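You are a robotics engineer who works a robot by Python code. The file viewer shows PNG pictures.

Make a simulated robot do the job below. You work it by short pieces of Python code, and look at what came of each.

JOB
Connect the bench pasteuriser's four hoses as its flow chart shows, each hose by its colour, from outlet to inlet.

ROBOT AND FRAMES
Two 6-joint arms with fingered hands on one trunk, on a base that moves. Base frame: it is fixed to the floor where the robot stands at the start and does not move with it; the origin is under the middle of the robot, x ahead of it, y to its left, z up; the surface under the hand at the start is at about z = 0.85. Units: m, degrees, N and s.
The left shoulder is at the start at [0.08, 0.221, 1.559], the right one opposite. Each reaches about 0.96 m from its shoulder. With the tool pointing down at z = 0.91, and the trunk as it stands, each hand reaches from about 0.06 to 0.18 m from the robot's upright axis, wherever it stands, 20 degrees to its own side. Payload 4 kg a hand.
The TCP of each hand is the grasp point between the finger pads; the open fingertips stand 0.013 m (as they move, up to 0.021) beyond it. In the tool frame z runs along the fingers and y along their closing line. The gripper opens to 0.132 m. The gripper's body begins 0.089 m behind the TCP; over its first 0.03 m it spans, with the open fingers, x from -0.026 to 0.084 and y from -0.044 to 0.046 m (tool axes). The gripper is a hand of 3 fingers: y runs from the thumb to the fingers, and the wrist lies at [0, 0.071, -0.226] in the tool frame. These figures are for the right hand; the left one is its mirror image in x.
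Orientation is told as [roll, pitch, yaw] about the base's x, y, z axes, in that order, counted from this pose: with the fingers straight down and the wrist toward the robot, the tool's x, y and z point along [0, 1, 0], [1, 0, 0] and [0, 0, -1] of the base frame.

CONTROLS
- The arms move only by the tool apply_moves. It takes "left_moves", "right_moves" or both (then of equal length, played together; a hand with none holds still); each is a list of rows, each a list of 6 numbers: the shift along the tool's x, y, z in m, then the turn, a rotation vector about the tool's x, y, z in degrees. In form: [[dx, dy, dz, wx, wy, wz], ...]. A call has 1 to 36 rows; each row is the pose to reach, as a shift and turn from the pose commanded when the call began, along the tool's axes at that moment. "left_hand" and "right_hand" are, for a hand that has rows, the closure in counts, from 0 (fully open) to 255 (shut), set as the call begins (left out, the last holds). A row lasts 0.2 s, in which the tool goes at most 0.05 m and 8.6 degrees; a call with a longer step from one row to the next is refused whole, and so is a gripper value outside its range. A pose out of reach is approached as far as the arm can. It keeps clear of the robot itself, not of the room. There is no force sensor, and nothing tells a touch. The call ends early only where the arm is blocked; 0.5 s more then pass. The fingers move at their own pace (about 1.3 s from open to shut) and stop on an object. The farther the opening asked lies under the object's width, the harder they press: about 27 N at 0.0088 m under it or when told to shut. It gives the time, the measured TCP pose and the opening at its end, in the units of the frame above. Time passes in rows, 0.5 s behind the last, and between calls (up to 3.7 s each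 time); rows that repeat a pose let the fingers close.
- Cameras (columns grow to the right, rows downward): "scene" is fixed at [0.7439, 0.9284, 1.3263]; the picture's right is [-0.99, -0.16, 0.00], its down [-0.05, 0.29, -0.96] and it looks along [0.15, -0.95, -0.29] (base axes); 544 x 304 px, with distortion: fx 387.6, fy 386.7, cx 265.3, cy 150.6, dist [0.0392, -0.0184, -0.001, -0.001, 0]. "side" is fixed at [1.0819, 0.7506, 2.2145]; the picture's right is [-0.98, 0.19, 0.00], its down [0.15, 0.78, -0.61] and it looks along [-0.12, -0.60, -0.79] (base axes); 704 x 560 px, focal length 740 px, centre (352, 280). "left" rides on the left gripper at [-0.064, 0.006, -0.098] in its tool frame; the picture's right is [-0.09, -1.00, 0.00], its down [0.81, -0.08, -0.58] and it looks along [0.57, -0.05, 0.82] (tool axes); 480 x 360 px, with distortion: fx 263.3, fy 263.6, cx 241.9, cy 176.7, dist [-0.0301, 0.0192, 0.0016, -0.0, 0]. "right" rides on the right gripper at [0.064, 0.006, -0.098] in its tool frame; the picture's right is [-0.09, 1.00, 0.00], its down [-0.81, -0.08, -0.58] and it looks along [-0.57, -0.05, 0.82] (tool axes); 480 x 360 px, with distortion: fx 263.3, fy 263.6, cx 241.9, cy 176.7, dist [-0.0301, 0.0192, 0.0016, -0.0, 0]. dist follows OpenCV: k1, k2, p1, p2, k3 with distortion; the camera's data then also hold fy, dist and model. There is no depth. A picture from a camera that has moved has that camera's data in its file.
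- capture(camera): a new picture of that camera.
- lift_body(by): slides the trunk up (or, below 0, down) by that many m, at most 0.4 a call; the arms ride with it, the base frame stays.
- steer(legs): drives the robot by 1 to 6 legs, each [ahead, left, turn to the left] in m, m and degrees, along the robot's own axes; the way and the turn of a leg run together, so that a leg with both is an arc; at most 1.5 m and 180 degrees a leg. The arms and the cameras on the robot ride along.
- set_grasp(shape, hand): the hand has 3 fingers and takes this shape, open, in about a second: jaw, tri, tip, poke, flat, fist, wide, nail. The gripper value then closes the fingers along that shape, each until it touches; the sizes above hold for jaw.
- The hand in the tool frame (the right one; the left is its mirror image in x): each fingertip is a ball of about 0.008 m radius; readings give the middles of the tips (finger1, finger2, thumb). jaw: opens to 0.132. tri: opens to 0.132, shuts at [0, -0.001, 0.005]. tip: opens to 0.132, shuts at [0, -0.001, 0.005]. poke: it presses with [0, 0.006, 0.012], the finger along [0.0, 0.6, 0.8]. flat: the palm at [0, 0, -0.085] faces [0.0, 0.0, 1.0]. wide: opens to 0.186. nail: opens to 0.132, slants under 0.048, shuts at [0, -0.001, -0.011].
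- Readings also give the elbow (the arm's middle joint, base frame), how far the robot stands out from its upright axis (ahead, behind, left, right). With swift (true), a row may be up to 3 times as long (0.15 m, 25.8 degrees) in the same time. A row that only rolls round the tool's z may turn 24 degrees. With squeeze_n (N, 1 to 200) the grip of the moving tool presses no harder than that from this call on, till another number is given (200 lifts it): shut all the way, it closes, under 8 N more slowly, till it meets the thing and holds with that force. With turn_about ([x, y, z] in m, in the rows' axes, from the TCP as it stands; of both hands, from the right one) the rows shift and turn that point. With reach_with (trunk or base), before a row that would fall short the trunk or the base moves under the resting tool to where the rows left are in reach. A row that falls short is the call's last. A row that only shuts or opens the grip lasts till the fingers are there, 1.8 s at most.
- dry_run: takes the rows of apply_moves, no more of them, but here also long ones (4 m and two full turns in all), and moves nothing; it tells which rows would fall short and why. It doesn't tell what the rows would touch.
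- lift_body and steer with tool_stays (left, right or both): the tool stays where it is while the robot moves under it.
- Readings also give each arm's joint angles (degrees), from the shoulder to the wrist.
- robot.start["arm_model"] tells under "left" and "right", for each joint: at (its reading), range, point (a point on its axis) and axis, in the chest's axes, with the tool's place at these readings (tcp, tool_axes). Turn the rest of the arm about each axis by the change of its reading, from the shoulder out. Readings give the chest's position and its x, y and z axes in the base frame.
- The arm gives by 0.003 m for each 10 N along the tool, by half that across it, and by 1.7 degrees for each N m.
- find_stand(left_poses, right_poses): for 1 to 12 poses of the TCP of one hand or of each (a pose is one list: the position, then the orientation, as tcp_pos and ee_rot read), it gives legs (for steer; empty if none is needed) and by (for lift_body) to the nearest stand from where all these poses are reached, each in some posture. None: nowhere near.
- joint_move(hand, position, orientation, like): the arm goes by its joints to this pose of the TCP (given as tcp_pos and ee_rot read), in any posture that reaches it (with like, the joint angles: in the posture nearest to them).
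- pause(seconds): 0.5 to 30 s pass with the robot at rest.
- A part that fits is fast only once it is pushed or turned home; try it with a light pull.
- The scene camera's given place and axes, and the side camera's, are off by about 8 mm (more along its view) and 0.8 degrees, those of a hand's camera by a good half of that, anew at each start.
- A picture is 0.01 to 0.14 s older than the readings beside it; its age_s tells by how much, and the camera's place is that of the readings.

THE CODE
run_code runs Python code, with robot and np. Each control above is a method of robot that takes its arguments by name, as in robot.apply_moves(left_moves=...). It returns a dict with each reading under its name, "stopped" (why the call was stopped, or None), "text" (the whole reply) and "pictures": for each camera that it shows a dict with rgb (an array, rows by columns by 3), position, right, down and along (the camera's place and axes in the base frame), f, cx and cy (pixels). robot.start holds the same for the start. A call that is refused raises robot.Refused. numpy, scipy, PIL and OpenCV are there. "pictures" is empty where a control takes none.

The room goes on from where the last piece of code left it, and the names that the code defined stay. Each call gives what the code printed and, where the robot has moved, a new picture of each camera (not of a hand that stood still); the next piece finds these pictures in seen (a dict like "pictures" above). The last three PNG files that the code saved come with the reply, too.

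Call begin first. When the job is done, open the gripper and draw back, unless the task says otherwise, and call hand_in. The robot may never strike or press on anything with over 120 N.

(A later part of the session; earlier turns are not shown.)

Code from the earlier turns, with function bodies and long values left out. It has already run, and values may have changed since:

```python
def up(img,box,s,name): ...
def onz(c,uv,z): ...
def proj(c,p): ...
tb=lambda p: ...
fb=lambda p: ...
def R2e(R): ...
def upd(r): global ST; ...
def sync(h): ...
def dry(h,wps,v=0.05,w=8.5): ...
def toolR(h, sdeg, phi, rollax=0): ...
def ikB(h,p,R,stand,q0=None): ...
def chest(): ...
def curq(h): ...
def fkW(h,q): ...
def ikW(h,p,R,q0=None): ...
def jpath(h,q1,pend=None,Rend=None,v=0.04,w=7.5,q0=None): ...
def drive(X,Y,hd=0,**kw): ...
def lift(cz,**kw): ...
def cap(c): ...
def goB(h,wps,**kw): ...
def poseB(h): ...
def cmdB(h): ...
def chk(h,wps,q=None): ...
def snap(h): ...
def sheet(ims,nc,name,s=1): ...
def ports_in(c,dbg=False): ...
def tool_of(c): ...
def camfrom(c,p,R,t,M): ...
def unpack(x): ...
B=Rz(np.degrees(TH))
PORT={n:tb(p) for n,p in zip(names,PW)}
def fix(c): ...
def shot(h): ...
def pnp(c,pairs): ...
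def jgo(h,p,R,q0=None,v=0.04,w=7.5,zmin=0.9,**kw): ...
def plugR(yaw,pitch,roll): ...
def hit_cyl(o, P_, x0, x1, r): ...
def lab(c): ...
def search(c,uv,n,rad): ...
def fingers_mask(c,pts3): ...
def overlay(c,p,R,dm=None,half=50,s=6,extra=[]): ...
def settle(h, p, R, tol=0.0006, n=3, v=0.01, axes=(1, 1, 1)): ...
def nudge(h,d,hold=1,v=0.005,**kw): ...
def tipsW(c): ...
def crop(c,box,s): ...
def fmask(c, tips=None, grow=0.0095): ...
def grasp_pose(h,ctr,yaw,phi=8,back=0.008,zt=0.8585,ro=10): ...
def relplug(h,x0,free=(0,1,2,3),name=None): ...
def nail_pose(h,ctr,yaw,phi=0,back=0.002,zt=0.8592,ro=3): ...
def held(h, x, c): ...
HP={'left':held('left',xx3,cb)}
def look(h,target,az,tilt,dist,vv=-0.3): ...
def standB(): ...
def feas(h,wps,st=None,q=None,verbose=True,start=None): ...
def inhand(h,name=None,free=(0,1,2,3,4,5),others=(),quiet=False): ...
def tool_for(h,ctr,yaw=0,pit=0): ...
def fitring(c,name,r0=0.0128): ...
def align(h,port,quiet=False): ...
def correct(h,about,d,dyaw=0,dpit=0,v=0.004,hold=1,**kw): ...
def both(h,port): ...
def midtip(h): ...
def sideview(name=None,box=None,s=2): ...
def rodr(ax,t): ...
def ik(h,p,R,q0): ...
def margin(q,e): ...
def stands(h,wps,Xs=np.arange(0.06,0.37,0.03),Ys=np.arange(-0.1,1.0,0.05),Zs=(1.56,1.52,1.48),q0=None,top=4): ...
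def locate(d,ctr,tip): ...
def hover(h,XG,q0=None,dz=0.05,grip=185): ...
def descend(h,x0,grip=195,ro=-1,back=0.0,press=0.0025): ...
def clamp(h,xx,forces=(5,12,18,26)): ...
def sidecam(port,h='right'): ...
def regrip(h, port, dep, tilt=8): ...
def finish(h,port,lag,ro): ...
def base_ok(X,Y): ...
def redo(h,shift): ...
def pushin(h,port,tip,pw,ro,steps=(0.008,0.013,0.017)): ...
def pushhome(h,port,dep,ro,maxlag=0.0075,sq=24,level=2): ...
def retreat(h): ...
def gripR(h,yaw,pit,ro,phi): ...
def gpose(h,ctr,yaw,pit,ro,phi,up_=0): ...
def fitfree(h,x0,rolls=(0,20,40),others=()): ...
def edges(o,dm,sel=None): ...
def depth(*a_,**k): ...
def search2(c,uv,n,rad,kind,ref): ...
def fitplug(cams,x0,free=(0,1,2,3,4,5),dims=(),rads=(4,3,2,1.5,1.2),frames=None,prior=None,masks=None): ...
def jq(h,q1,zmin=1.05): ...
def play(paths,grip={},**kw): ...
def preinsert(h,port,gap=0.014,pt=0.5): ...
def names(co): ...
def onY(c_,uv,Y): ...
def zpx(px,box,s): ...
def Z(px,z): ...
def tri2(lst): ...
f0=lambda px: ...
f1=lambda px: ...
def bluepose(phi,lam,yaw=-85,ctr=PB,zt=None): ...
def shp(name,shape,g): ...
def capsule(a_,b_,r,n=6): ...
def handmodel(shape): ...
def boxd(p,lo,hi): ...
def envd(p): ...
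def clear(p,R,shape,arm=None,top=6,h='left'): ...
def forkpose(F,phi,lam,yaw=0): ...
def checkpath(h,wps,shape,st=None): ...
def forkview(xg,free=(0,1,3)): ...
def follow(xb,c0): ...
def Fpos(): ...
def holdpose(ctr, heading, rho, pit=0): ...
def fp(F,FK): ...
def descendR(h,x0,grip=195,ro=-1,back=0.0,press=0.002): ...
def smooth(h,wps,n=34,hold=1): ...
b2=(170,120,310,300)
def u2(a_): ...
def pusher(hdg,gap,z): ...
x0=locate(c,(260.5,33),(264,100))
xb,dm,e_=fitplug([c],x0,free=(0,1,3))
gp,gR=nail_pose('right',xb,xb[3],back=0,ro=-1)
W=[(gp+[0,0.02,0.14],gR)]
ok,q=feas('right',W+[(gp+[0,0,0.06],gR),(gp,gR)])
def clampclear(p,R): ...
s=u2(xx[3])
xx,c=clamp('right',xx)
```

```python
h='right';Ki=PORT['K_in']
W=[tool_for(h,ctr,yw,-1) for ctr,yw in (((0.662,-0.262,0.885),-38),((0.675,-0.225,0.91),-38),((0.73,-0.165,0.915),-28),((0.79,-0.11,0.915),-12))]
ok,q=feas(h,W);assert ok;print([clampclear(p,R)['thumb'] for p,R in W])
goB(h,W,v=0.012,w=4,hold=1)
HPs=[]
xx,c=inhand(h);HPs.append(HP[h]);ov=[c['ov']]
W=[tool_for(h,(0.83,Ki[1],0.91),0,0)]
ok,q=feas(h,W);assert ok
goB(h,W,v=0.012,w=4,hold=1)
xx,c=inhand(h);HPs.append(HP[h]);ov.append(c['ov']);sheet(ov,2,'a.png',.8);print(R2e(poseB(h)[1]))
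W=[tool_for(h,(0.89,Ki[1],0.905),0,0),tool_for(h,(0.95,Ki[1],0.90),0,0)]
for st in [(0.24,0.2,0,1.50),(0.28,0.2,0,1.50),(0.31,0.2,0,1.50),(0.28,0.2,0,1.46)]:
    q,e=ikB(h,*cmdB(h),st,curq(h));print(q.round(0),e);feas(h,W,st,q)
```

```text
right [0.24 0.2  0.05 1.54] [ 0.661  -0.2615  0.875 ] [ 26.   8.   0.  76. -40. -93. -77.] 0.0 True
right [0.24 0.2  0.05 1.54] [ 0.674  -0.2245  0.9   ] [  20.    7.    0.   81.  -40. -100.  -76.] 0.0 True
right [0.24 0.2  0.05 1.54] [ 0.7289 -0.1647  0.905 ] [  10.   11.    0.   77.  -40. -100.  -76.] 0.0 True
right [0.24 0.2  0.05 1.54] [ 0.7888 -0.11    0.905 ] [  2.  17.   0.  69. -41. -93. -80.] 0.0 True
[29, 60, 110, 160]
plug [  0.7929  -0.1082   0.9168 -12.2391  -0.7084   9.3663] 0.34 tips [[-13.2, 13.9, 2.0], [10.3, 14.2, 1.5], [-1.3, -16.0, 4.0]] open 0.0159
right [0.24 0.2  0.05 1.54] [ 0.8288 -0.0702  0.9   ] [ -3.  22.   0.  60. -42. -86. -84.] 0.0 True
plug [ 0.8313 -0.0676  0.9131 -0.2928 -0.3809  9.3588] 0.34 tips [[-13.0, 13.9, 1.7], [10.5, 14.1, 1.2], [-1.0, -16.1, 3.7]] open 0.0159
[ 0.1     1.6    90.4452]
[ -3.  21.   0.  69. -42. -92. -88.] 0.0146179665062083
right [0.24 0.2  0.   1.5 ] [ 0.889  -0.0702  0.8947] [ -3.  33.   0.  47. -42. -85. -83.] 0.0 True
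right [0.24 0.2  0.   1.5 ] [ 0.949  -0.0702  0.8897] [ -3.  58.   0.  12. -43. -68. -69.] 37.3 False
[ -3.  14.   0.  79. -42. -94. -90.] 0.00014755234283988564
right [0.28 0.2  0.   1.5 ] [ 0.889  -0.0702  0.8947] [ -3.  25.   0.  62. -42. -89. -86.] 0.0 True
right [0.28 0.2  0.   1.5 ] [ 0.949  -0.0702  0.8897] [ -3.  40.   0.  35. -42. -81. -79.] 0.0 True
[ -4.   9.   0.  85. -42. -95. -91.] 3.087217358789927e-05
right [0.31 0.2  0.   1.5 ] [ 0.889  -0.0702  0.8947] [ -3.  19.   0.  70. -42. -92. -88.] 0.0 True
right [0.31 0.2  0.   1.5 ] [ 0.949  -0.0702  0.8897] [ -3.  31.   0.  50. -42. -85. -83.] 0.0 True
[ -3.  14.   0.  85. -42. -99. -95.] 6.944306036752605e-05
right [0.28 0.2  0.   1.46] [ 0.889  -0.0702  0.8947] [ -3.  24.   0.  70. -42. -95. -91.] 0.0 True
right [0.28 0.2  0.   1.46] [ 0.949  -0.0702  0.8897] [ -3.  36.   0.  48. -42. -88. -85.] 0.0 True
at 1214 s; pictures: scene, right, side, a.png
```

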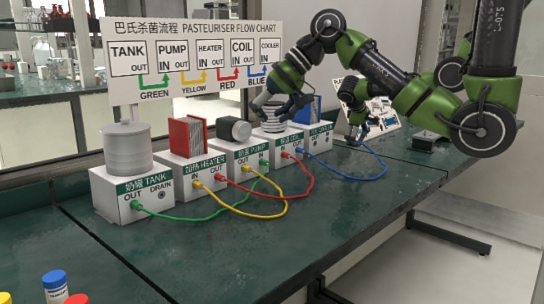

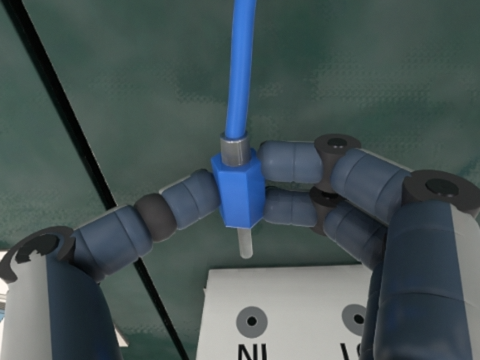

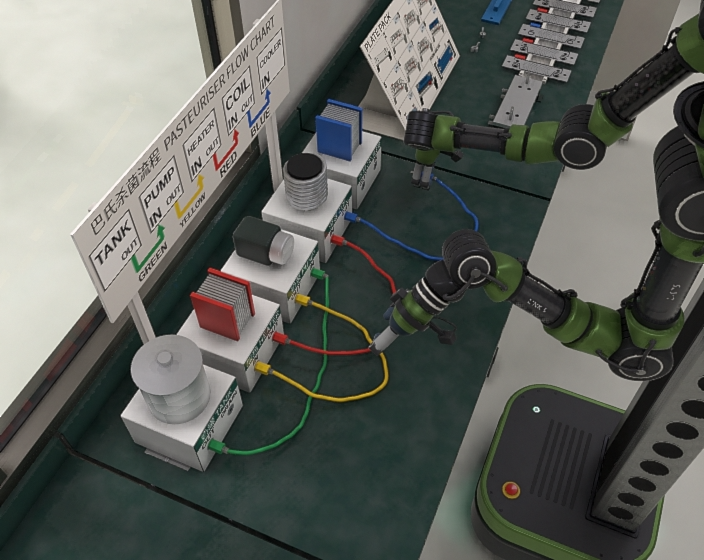

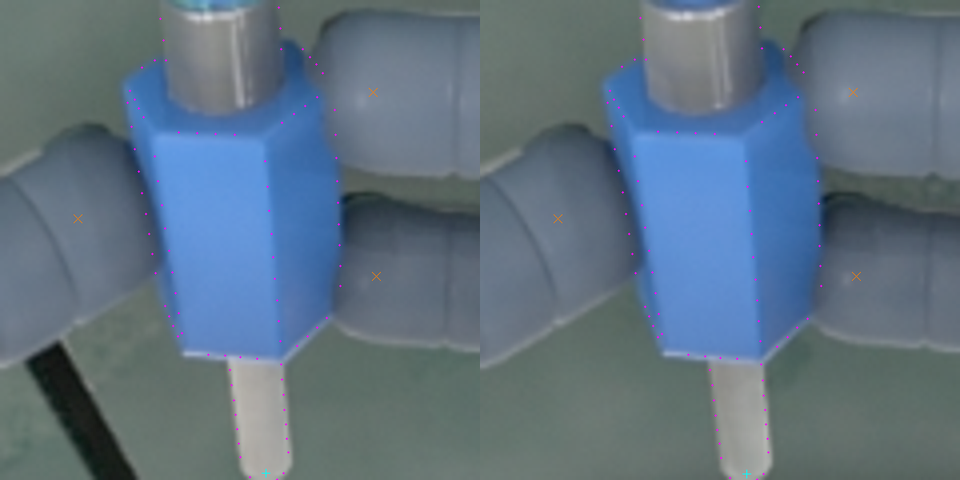

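```python
drive(0.31,0.205,tool_stays='right');lift(1.48,tool_stays='right');print(standB())
xx,c=inhand(h);HPK=HP[h]
p,R=tool_for(h,Ki-[0.044+0.016,0,-0.001],0,0)
ok,q=feas(h,[(p,R),(p+[0.035,0,0],R)]);assert ok
goB(h,[(p+[-0.01,0,0.005],R),(p,R)],v=0.01,w=4,hold=1)
c=shot(h);pw,_=fitring(c,'K_in');t,M=HPK;tip=tb(c['p']+c['R']@(t+M[:,0]*0.044));print(pw,((tip-pw)*1000).round(1))
e_=pw-tip;nudge(h,[e_[0]-0.009,e_[1],e_[2]],hold=1)
wl=[(np.array([0.82,0.40,1.07]),toolR('left',-20,30)),(np.array([0.86,0.22,1.03]),toolR('left',-48,42)),(np.array([0.90,0.10,0.978]),toolR('left',-68,55))]
ok,q=feas('left',wl);print(dry('left',[(fb(p),B@R) for p,R in wl]))
```

```text
(np.float64(0.3059977311544238), np.float64(0.20131348322540385), np.float64(-0.3548317945074544), 1.4834)
plug [ 0.8312 -0.0689  0.9122 -0.2263 -0.4373  9.7191] 0.36 tips [[-13.3, 13.9, 2.1], [10.2, 14.1, 1.5], [-1.3, -16.1, 4.1]] open 0.0159
right [ 0.31  0.2  -0.35  1.48] [ 0.9087 -0.0702  0.8909] [ -3.  23.   0.  66. -42. -91. -88.] 0.0 True
right [ 0.31  0.2  -0.35  1.48] [ 0.9437 -0.0702  0.8909] [ -3.  30.   0.  55. -42. -88. -86.] 0.0 True
[ 0.97   -0.0718  0.8994] [-15.6   0.7   0.9]
left [ 0.31  0.2  -0.35  1.48] [0.82 0.4  1.07] [  -9.   -6.    0.  130.  -34.  -88. -100.] 0.0 True
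left [ 0.31  0.2  -0.35  1.48] [0.86 0.22 1.03] [-23.  -4.   0. 115. -25. -62. -97.] 0.0 True
left [ 0.31  0.2  -0.35  1.48] [0.9   0.1   0.978] [ -25.    5.    0.   90.   -5.  -32. -109.] 0.0 True
every row is in reach
left fingertips at the last pose, as now bent (base frame): [[0.779, -0.408, 0.974], [0.776, -0.422, 0.994], [0.823, -0.423, 0.985]]
at 1222 s; pictures: scene, right, left, side
```

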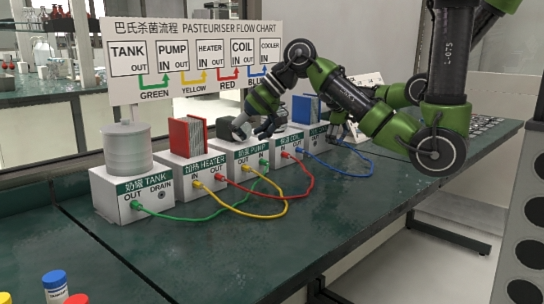

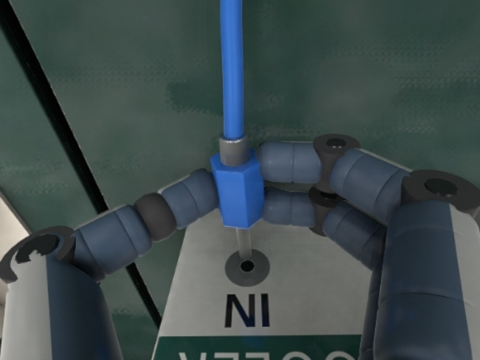

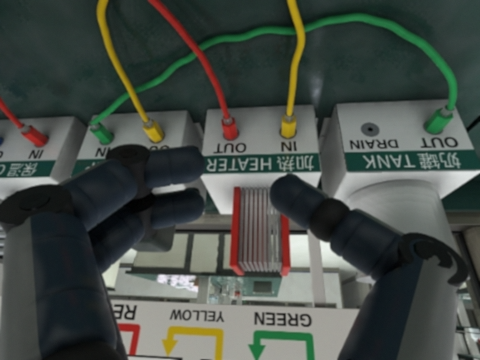

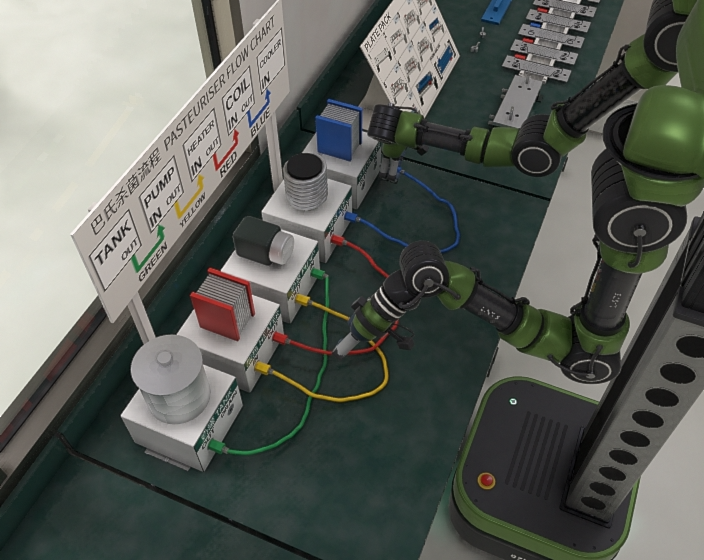

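```python
goB('left',wl,v=0.035,w=8,grip=200,hold=1)
cl=shot('left');p2,_=fitring(cl,'K_in');print(p2,proj(cl,fb(p2)))
u=proj(cl,fb(p2)).round().astype(int);bx=(u[0]-88,u[1]-35,u[0]+12,u[1]+15);up(cl['rgb'],bx,14,'b.png')
c=shot('right');up(c['rgb'],b2,5,'a.png')
```

```text
[ 0.97   -0.0724  0.9007] [237.1581 108.9216]
at 1227 s; pictures: scene, left, side, b.png, a.png
```

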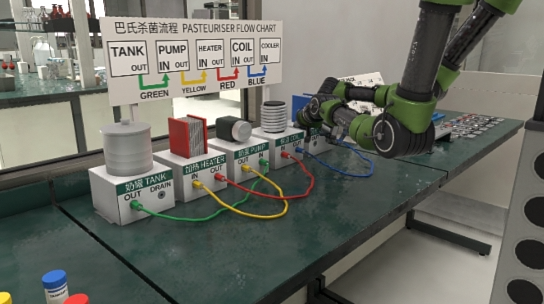

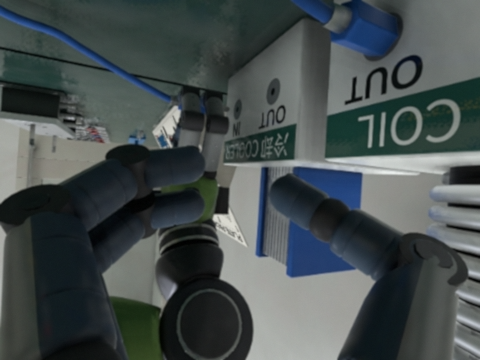

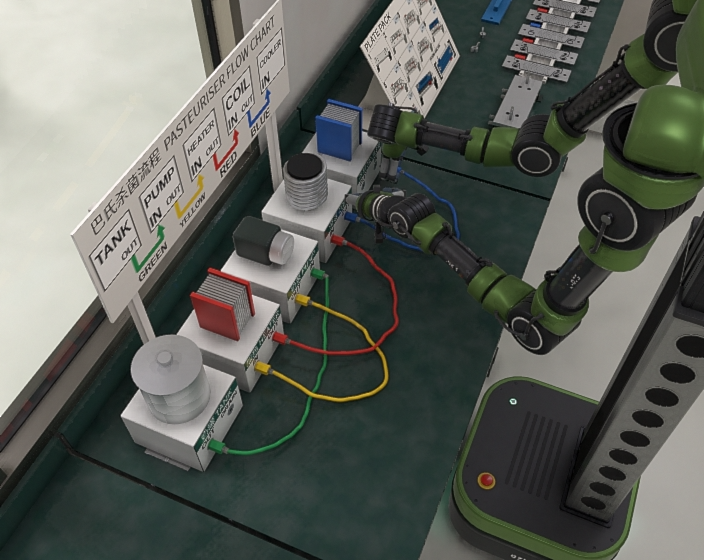

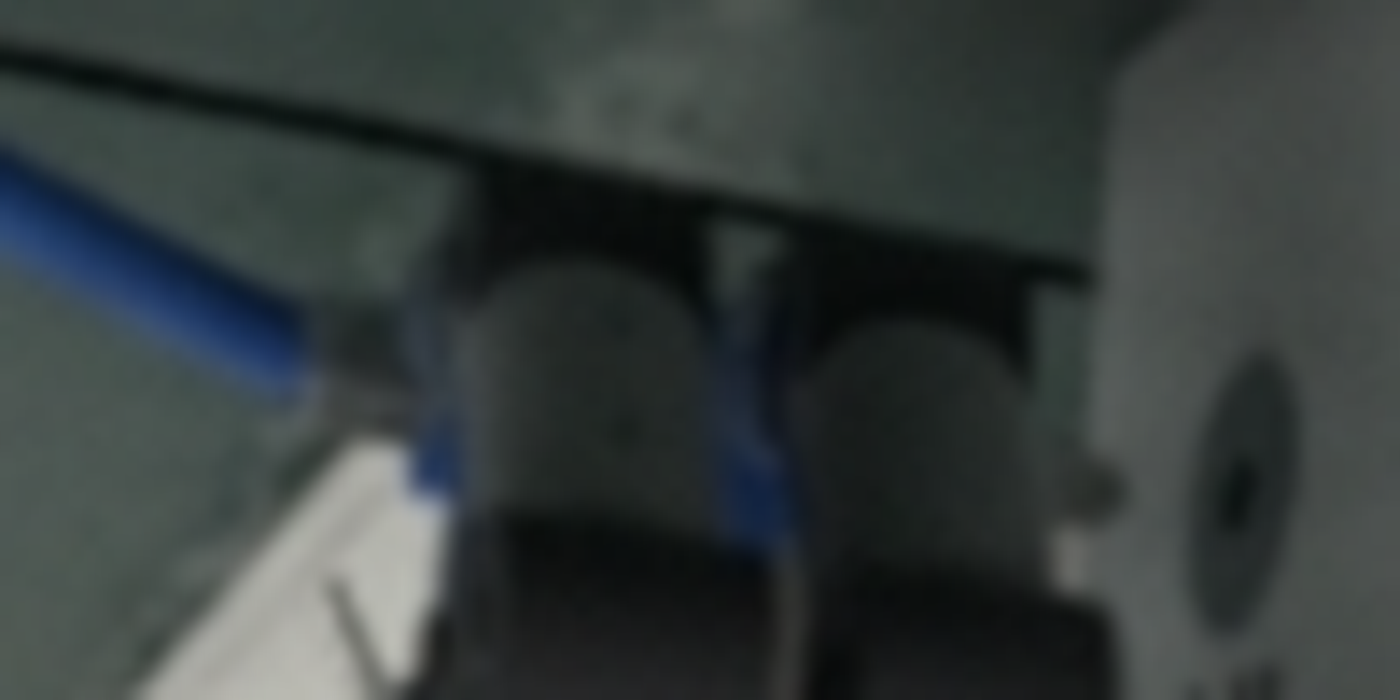

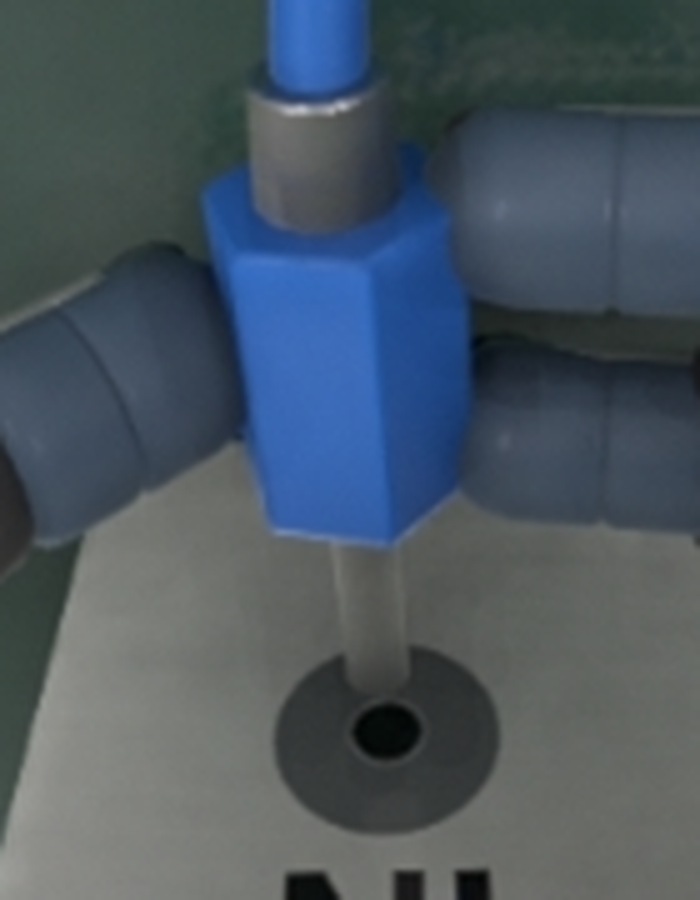

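```python
P=[onY(cl,zpx(px,bx,14),p2[1]) for px in ((1241,490),(1090,490),(310,362))]
pit=np.degrees(np.arctan2(P[2][2]-P[1][2],P[1][0]-P[2][0]))
print(((P[1]-P[0])*1000).round(1),((P[2]-P[0])*1000).round(1),pit)
pw,_=fitring(c,'K_in')
dz1=(P[1]-P[0])[2];dz2=(P[2]-P[0])[2]
Q1=tb(onz(c,zpx((378,668),b2,5),pw[2]+dz1));Q2=tb(onz(c,zpx((325,200),b2,5),pw[2]+dz2*0.8+dz1*.2));Q0=tb(onz(c,zpx((386,731),b2,5),pw[2]))
yw=np.degrees(np.arctan2(Q1[1]-Q2[1],Q1[0]-Q2[0]))
print(((Q1-Q0)*1000).round(1),((Q2-Q0)*1000).round(1),yw)
e_=Q1-Q0
correct('right',Q1,[-e_[0]-0.007,-e_[1],-dz1],-yw*0.8,-np.clip(pit,-2.5,2.5)*0.8,hold=2)
cl=shot('left');up(cl['rgb'],bx,14,'b.png')
c=fix(snap('right'));up(c['rgb'],b2,5,'a.png');print(R2e(poseB('right')[1]))
```

```text
[-13.6   0.    2.3] [-77.3   0.    3.1] 0.7387968222506798
[-13.    0.1   2.3] [-67.4  -0.2   2.9] 0.2753682804849249
[ 0.3     1.6    90.7452]
at 1229 s; pictures: scene, right, side, b.png, a.png
```

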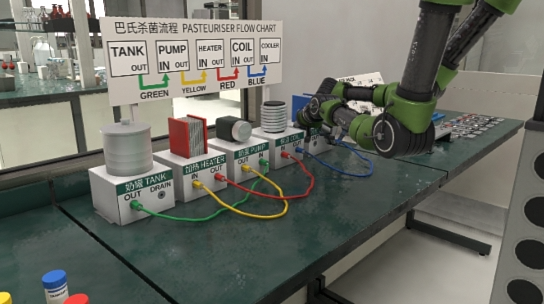

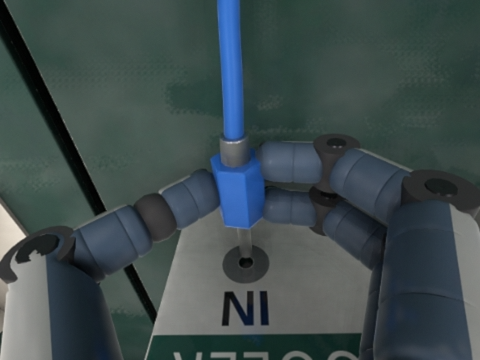

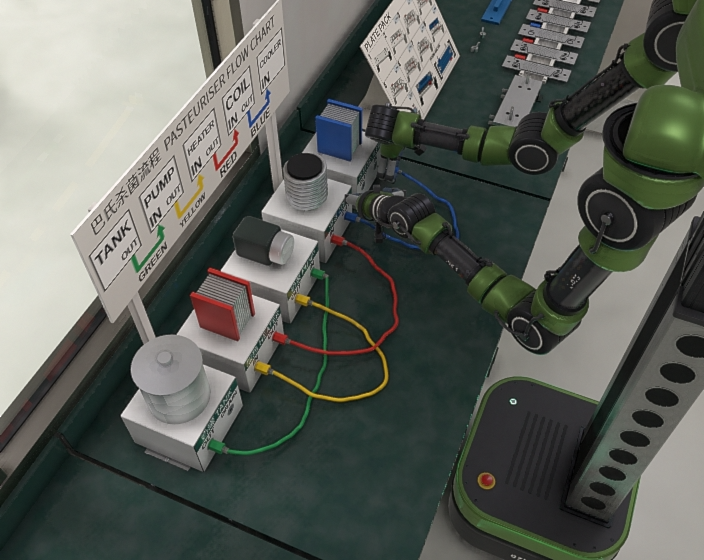

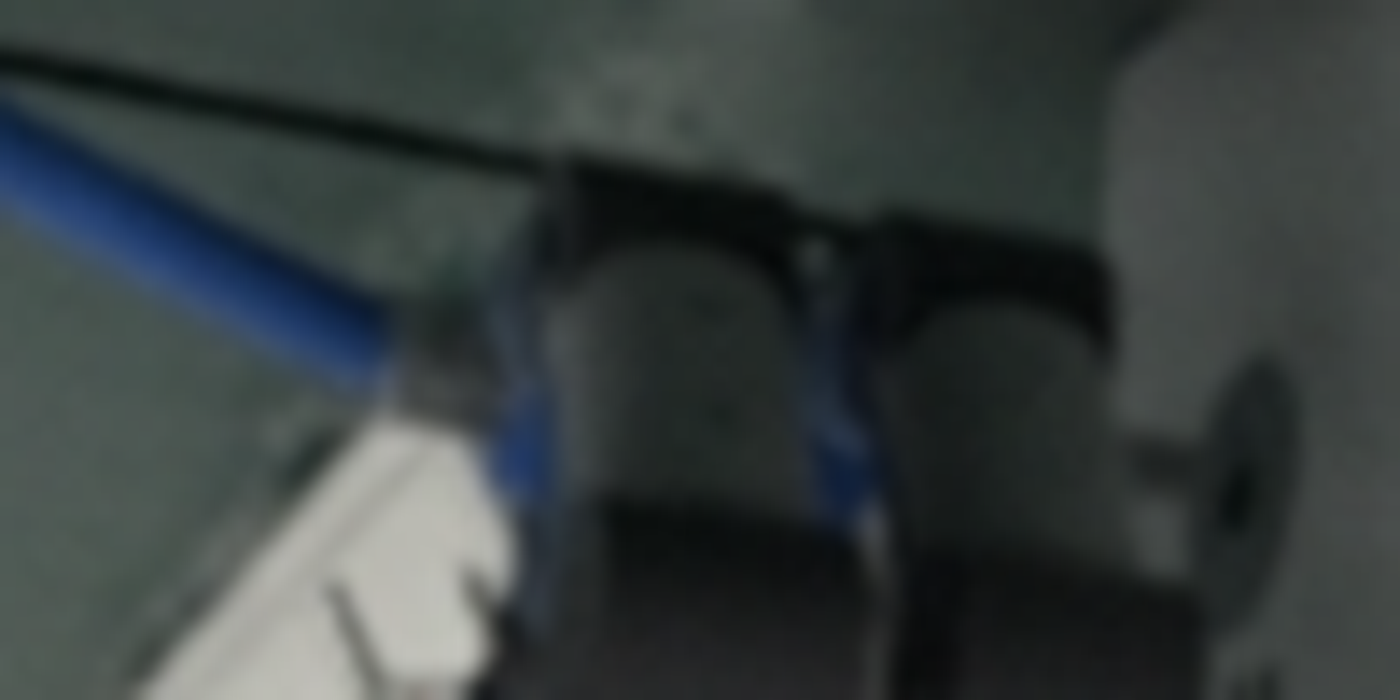

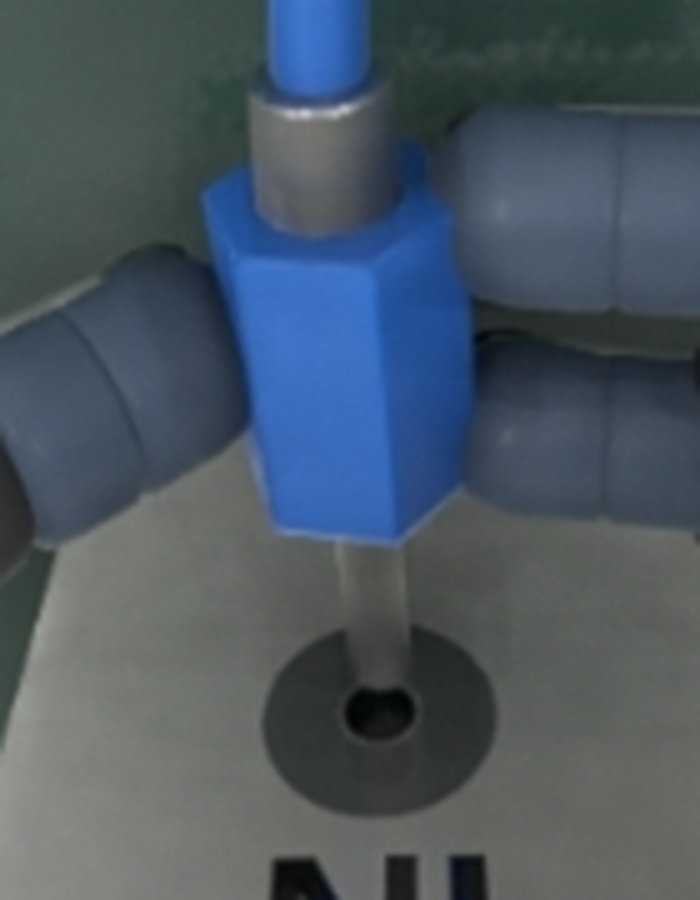

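```python
P=[onY(cl,zpx(px,bx,14),p2[1]) for px in ((1241,492),(1172,467),(395,352))]
pit=np.degrees(np.arctan2(P[2][2]-P[1][2],P[1][0]-P[2][0]))
print(((P[1]-P[0])*1000).round(1),((P[2]-P[0])*1000).round(1),pit)
pw,_=fitring(c,'K_in')
dz1=(P[1]-P[0])[2];dz2=(P[2]-P[0])[2]
Q1=tb(onz(c,zpx((381,664),b2,5),pw[2]+dz1));Q2=tb(onz(c,zpx((326,203),b2,5),pw[2]+dz2*0.8+dz1*.2));Q0=tb(onz(c,zpx((381,713),b2,5),pw[2]))
yw=np.degrees(np.arctan2(Q1[1]-Q2[1],Q1[0]-Q2[0]))
print(((Q1-Q0)*1000).round(1),((Q2-Q0)*1000).round(1),yw)
e_=Q1-Q0
correct('right',Q1,[0,-e_[1],-dz1],0,-np.clip(pit,-2,2)*0.7,hold=2)
cl=shot('left');up(cl['rgb'],bx,14,'b.png')
c=fix(snap('right'));up(c['rgb'],b2,5,'a.png');print(R2e(poseB('right')[1]))
```

```text
[-6.4  0.  -1. ] [-71.    0.    1.1] 1.8634303530405785
[-6.4  0.4 -1. ] [-61.4  -0.    0.7] 0.47231127897988534
[-1.1     1.6    90.7452]
at 1230 s; pictures: scene, side, b.png, a.png
```

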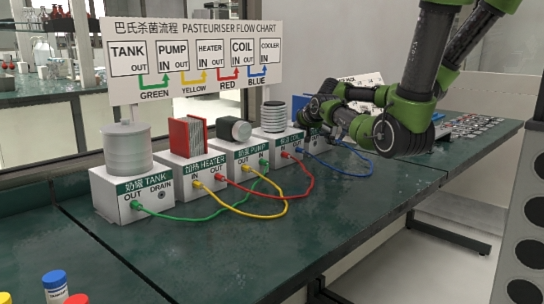

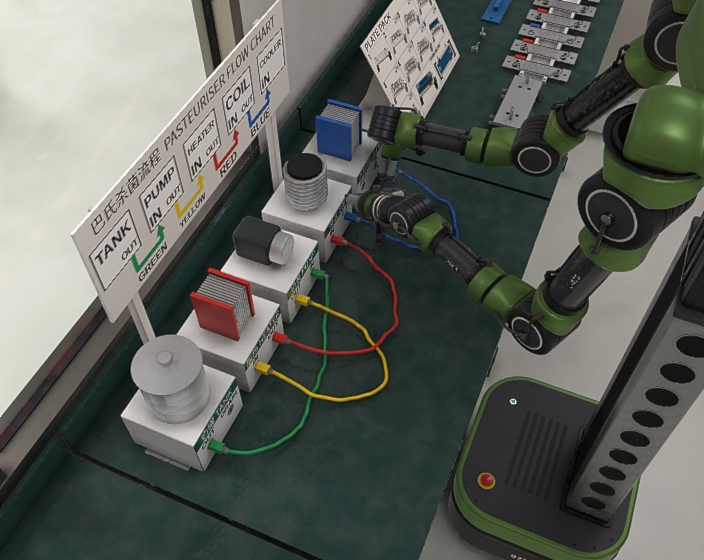

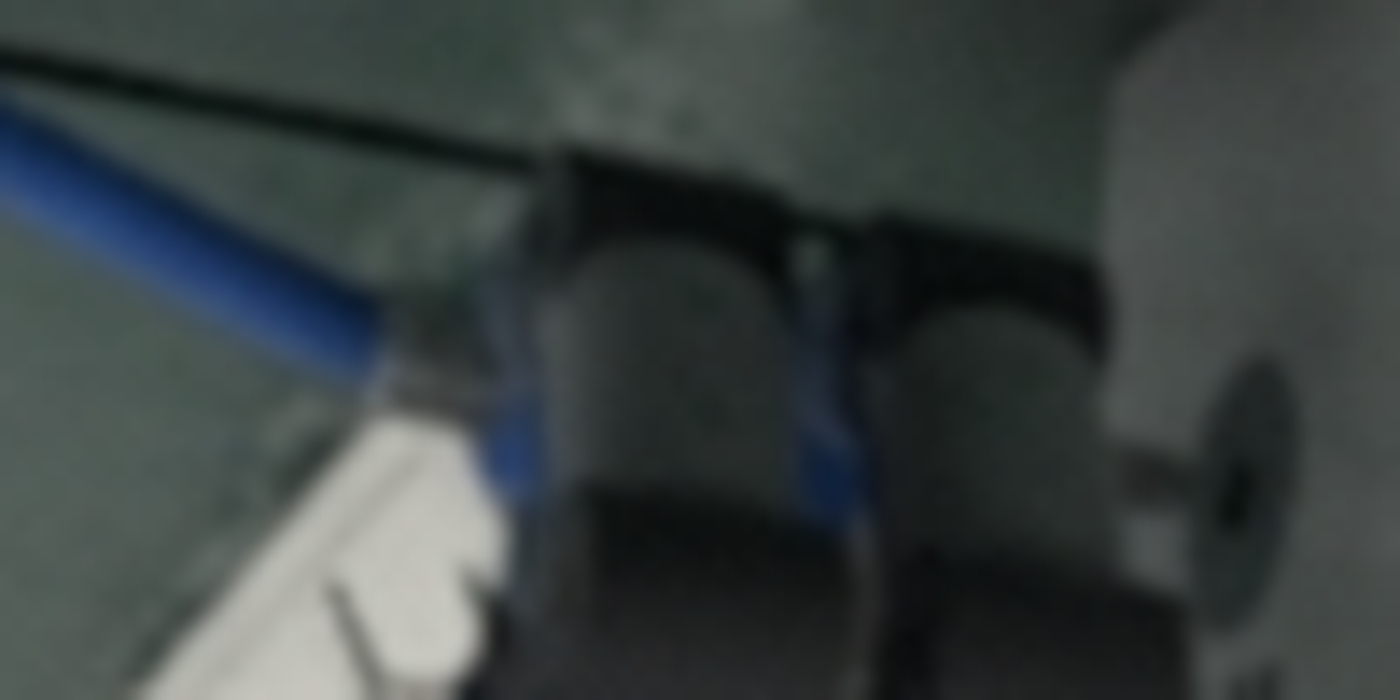

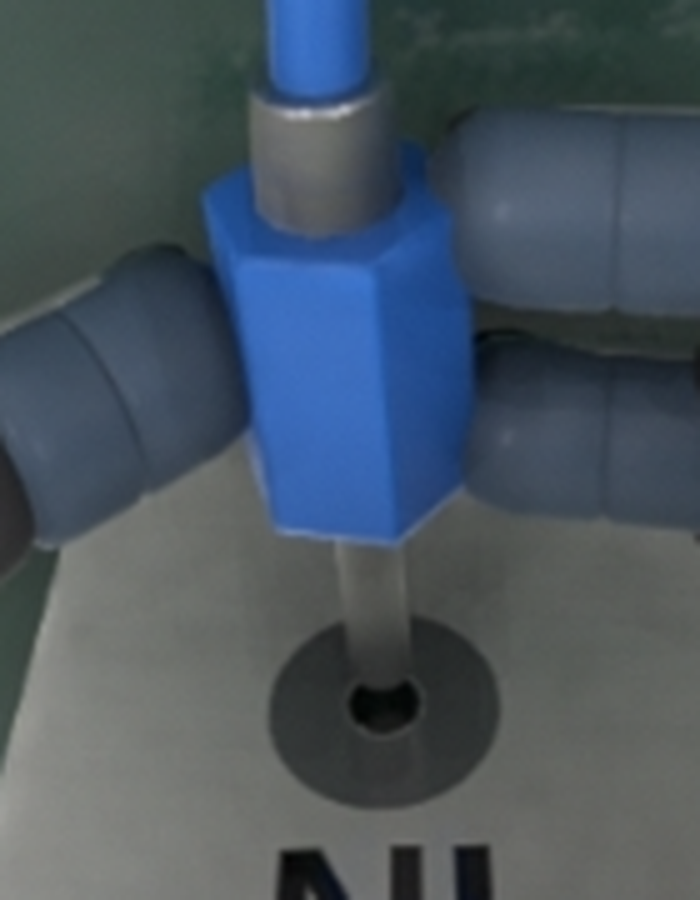

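```python
pw,_=fitring(c,'K_in')
dep,xx,lag=pushin('right','K_in',pw+[-0.004,0,0],pw,10,steps=(0.003,0.008,0.012,0.015))
```

```text
depth 2.7 by hand 4.2 lag [-1.2 -0.5  0.1] open 0.016 yaw,roll [ 0.2 11.5]
depth 6.8 by hand 7.8 lag [ 0.2  0.6 -0.2] open 0.016 yaw,roll [ 0.4 11.2]
depth 10.8 by hand 12.6 lag [-0.6 -0.   0.3] open 0.0156 yaw,roll [-0.  11.4]
depth 13.0 by hand 15.3 lag [-0.3  0.3  1.2] open 0.0156 yaw,roll [ 0.1 11.7]
at 1235 s; pictures: scene, right, side, a.png
```

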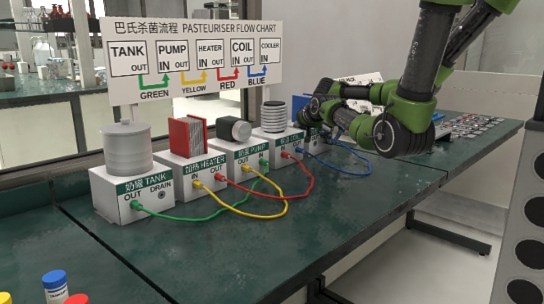

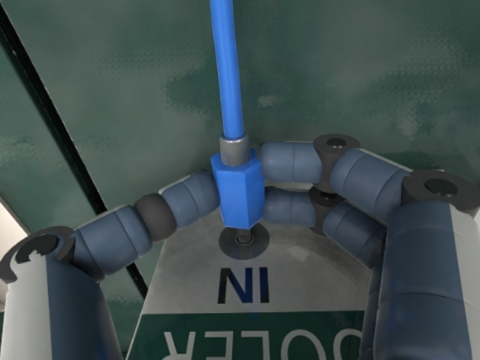

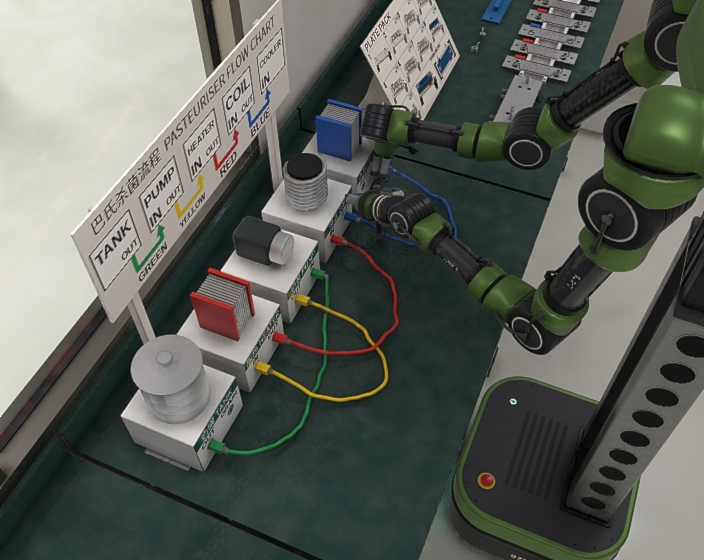

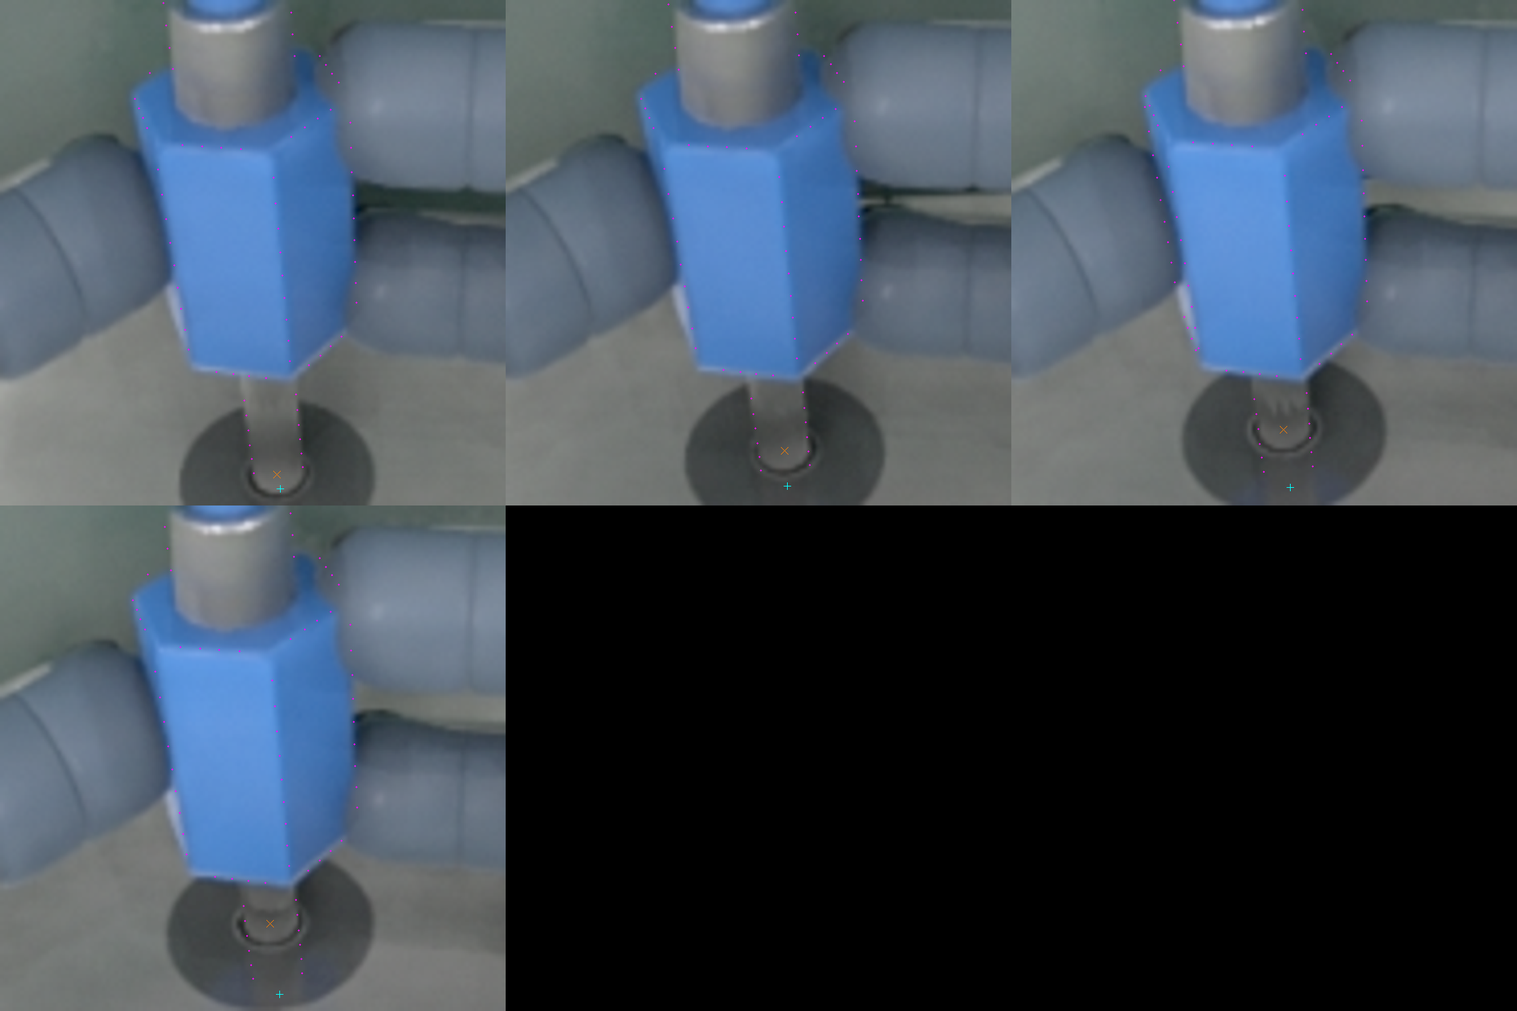

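```python
dep,xx,c=regrip('right','K_in',dep)
print(dep,xx)
sheet([c['ov']],1,'a.png',1.0)
```

```text
K_in depth mm 12.5 yaw,roll [ 0.4 11.2] score 3.78
K_in depth mm 11.6 yaw,roll [ 0.4 11.3] score 3.87
mid rel plug [-8.8  1.2 -0. ]
11.556824781308483 [ 0.9375 -0.0719  0.9     0.3744  0.     11.2736]
at 1240 s; pictures: scene, right, side, a.png
```

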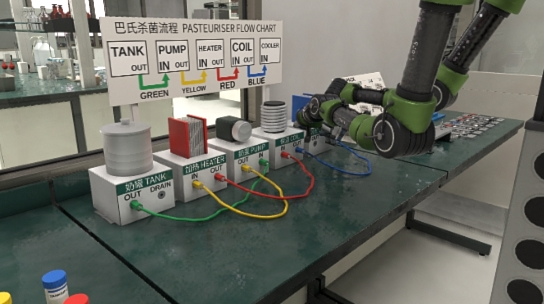

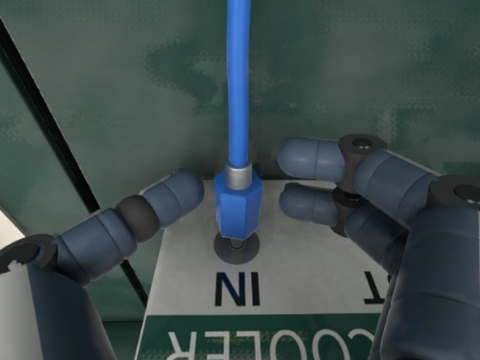

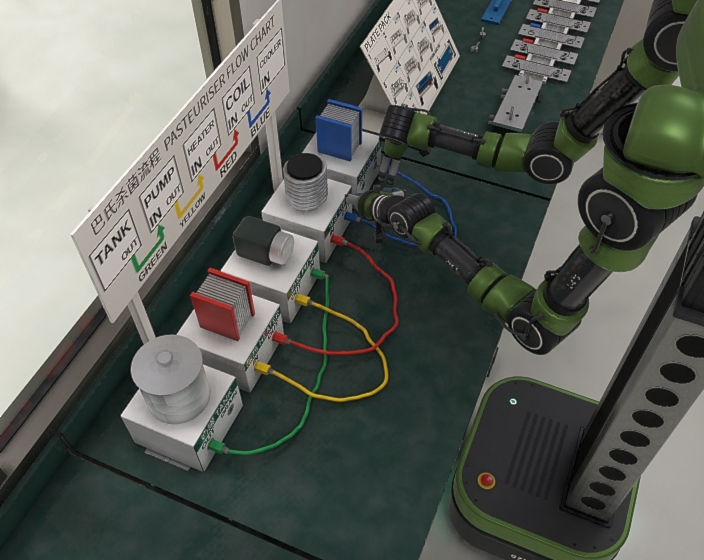

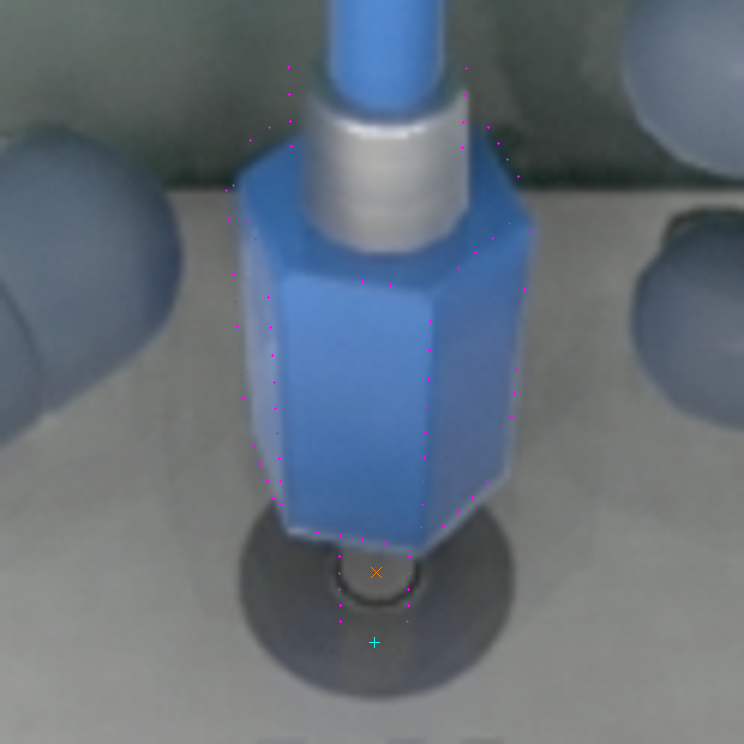

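```python
dep,xx,lag=pushhome('right','K_in',dep,xx[5],level=1)
```

```text
depth 17.5 by hand 16.2 lag [ 0.3 -0.   0.1] open 0.0126 yaw,roll [-0.3 16.7]
depth 18.7 by hand 18.4 lag [3.2 0.5 1.4] open 0.0126 yaw,roll [-0.3 16.3]
depth 24.4 by hand 23.9 lag [2.6 0.9 0.4] open 0.0131 yaw,roll [-0.9 16.3]
depth 28.1 by hand 27.2 lag [3.3 1.5 0.9] open 0.0131 yaw,roll [-1.2 17.8]
depth 29.6 by hand 28.2 lag [4.3 1.  0.7] open 0.0131 yaw,roll [-1.3 18.9]
depth 30.0 by hand 29.6 lag [4.9 0.4 0.5] open 0.0131 yaw,roll [-0.9 18.5]
at 1251 s; pictures: scene, right, side, a.png
```

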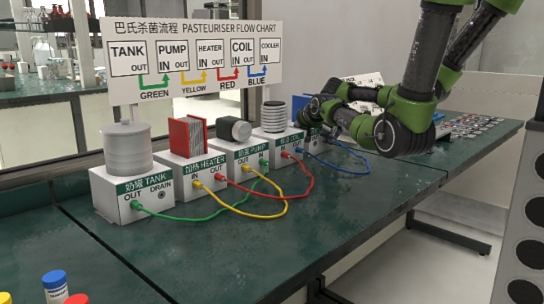

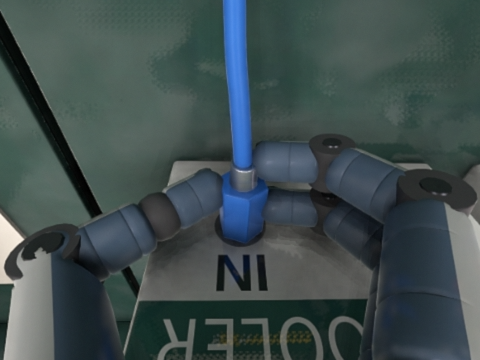

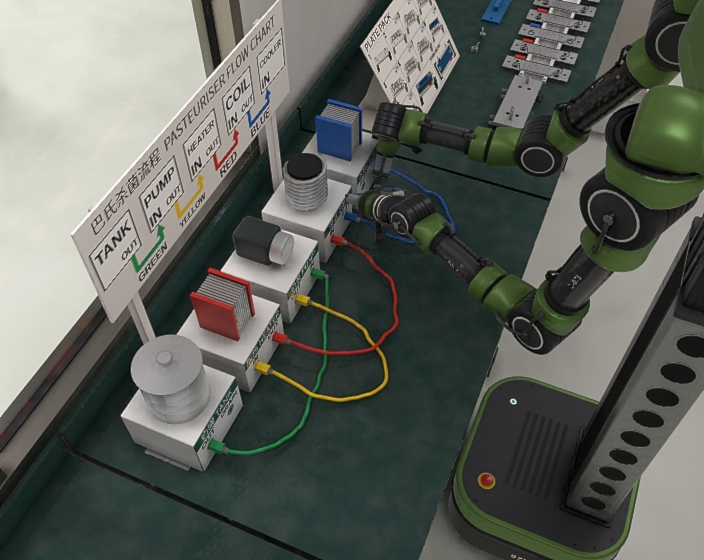

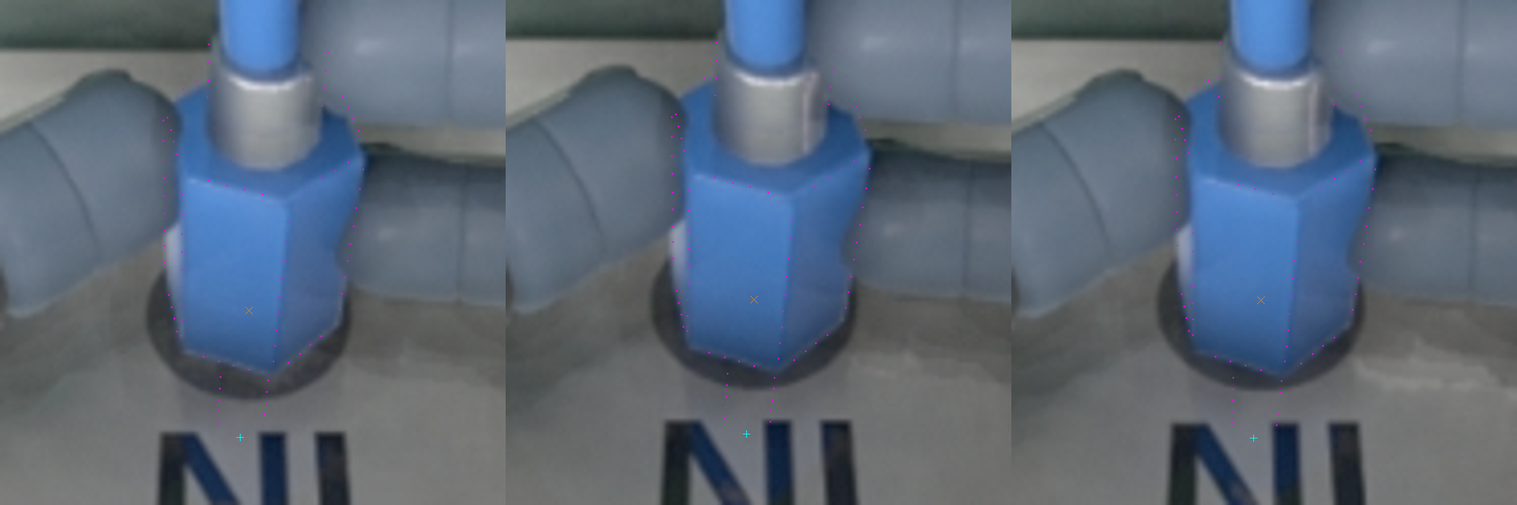

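```python
d2=finish('right','K_in',lag*[1,.5,.5],xx[5])
print(d2)
cl=shot('left')
print(cl.keys())
from PIL import Image
im=cl['rgb'] if 'rgb' in cl else cl['img']
Image.fromarray(im).resize((1200,900),Image.LANCZOS).save('b.png')
```

```text
K_in depth mm 30.1 yaw,roll [-0.3 18.1] score 3.5
K_in depth mm 29.9 yaw,roll [-0.5 20.3] score 3.36
hand went back 4.7
29.890745427402777
dict_keys(['position', 'right', 'down', 'along', 'f', 'cx', 'cy', 'fy', 'dist', 'model', 'age_s', 'rgb', 'h', 'tp', 'tR', 'p', 'R'])
at 1260 s; pictures: scene, right, side, a.png, b.png
```

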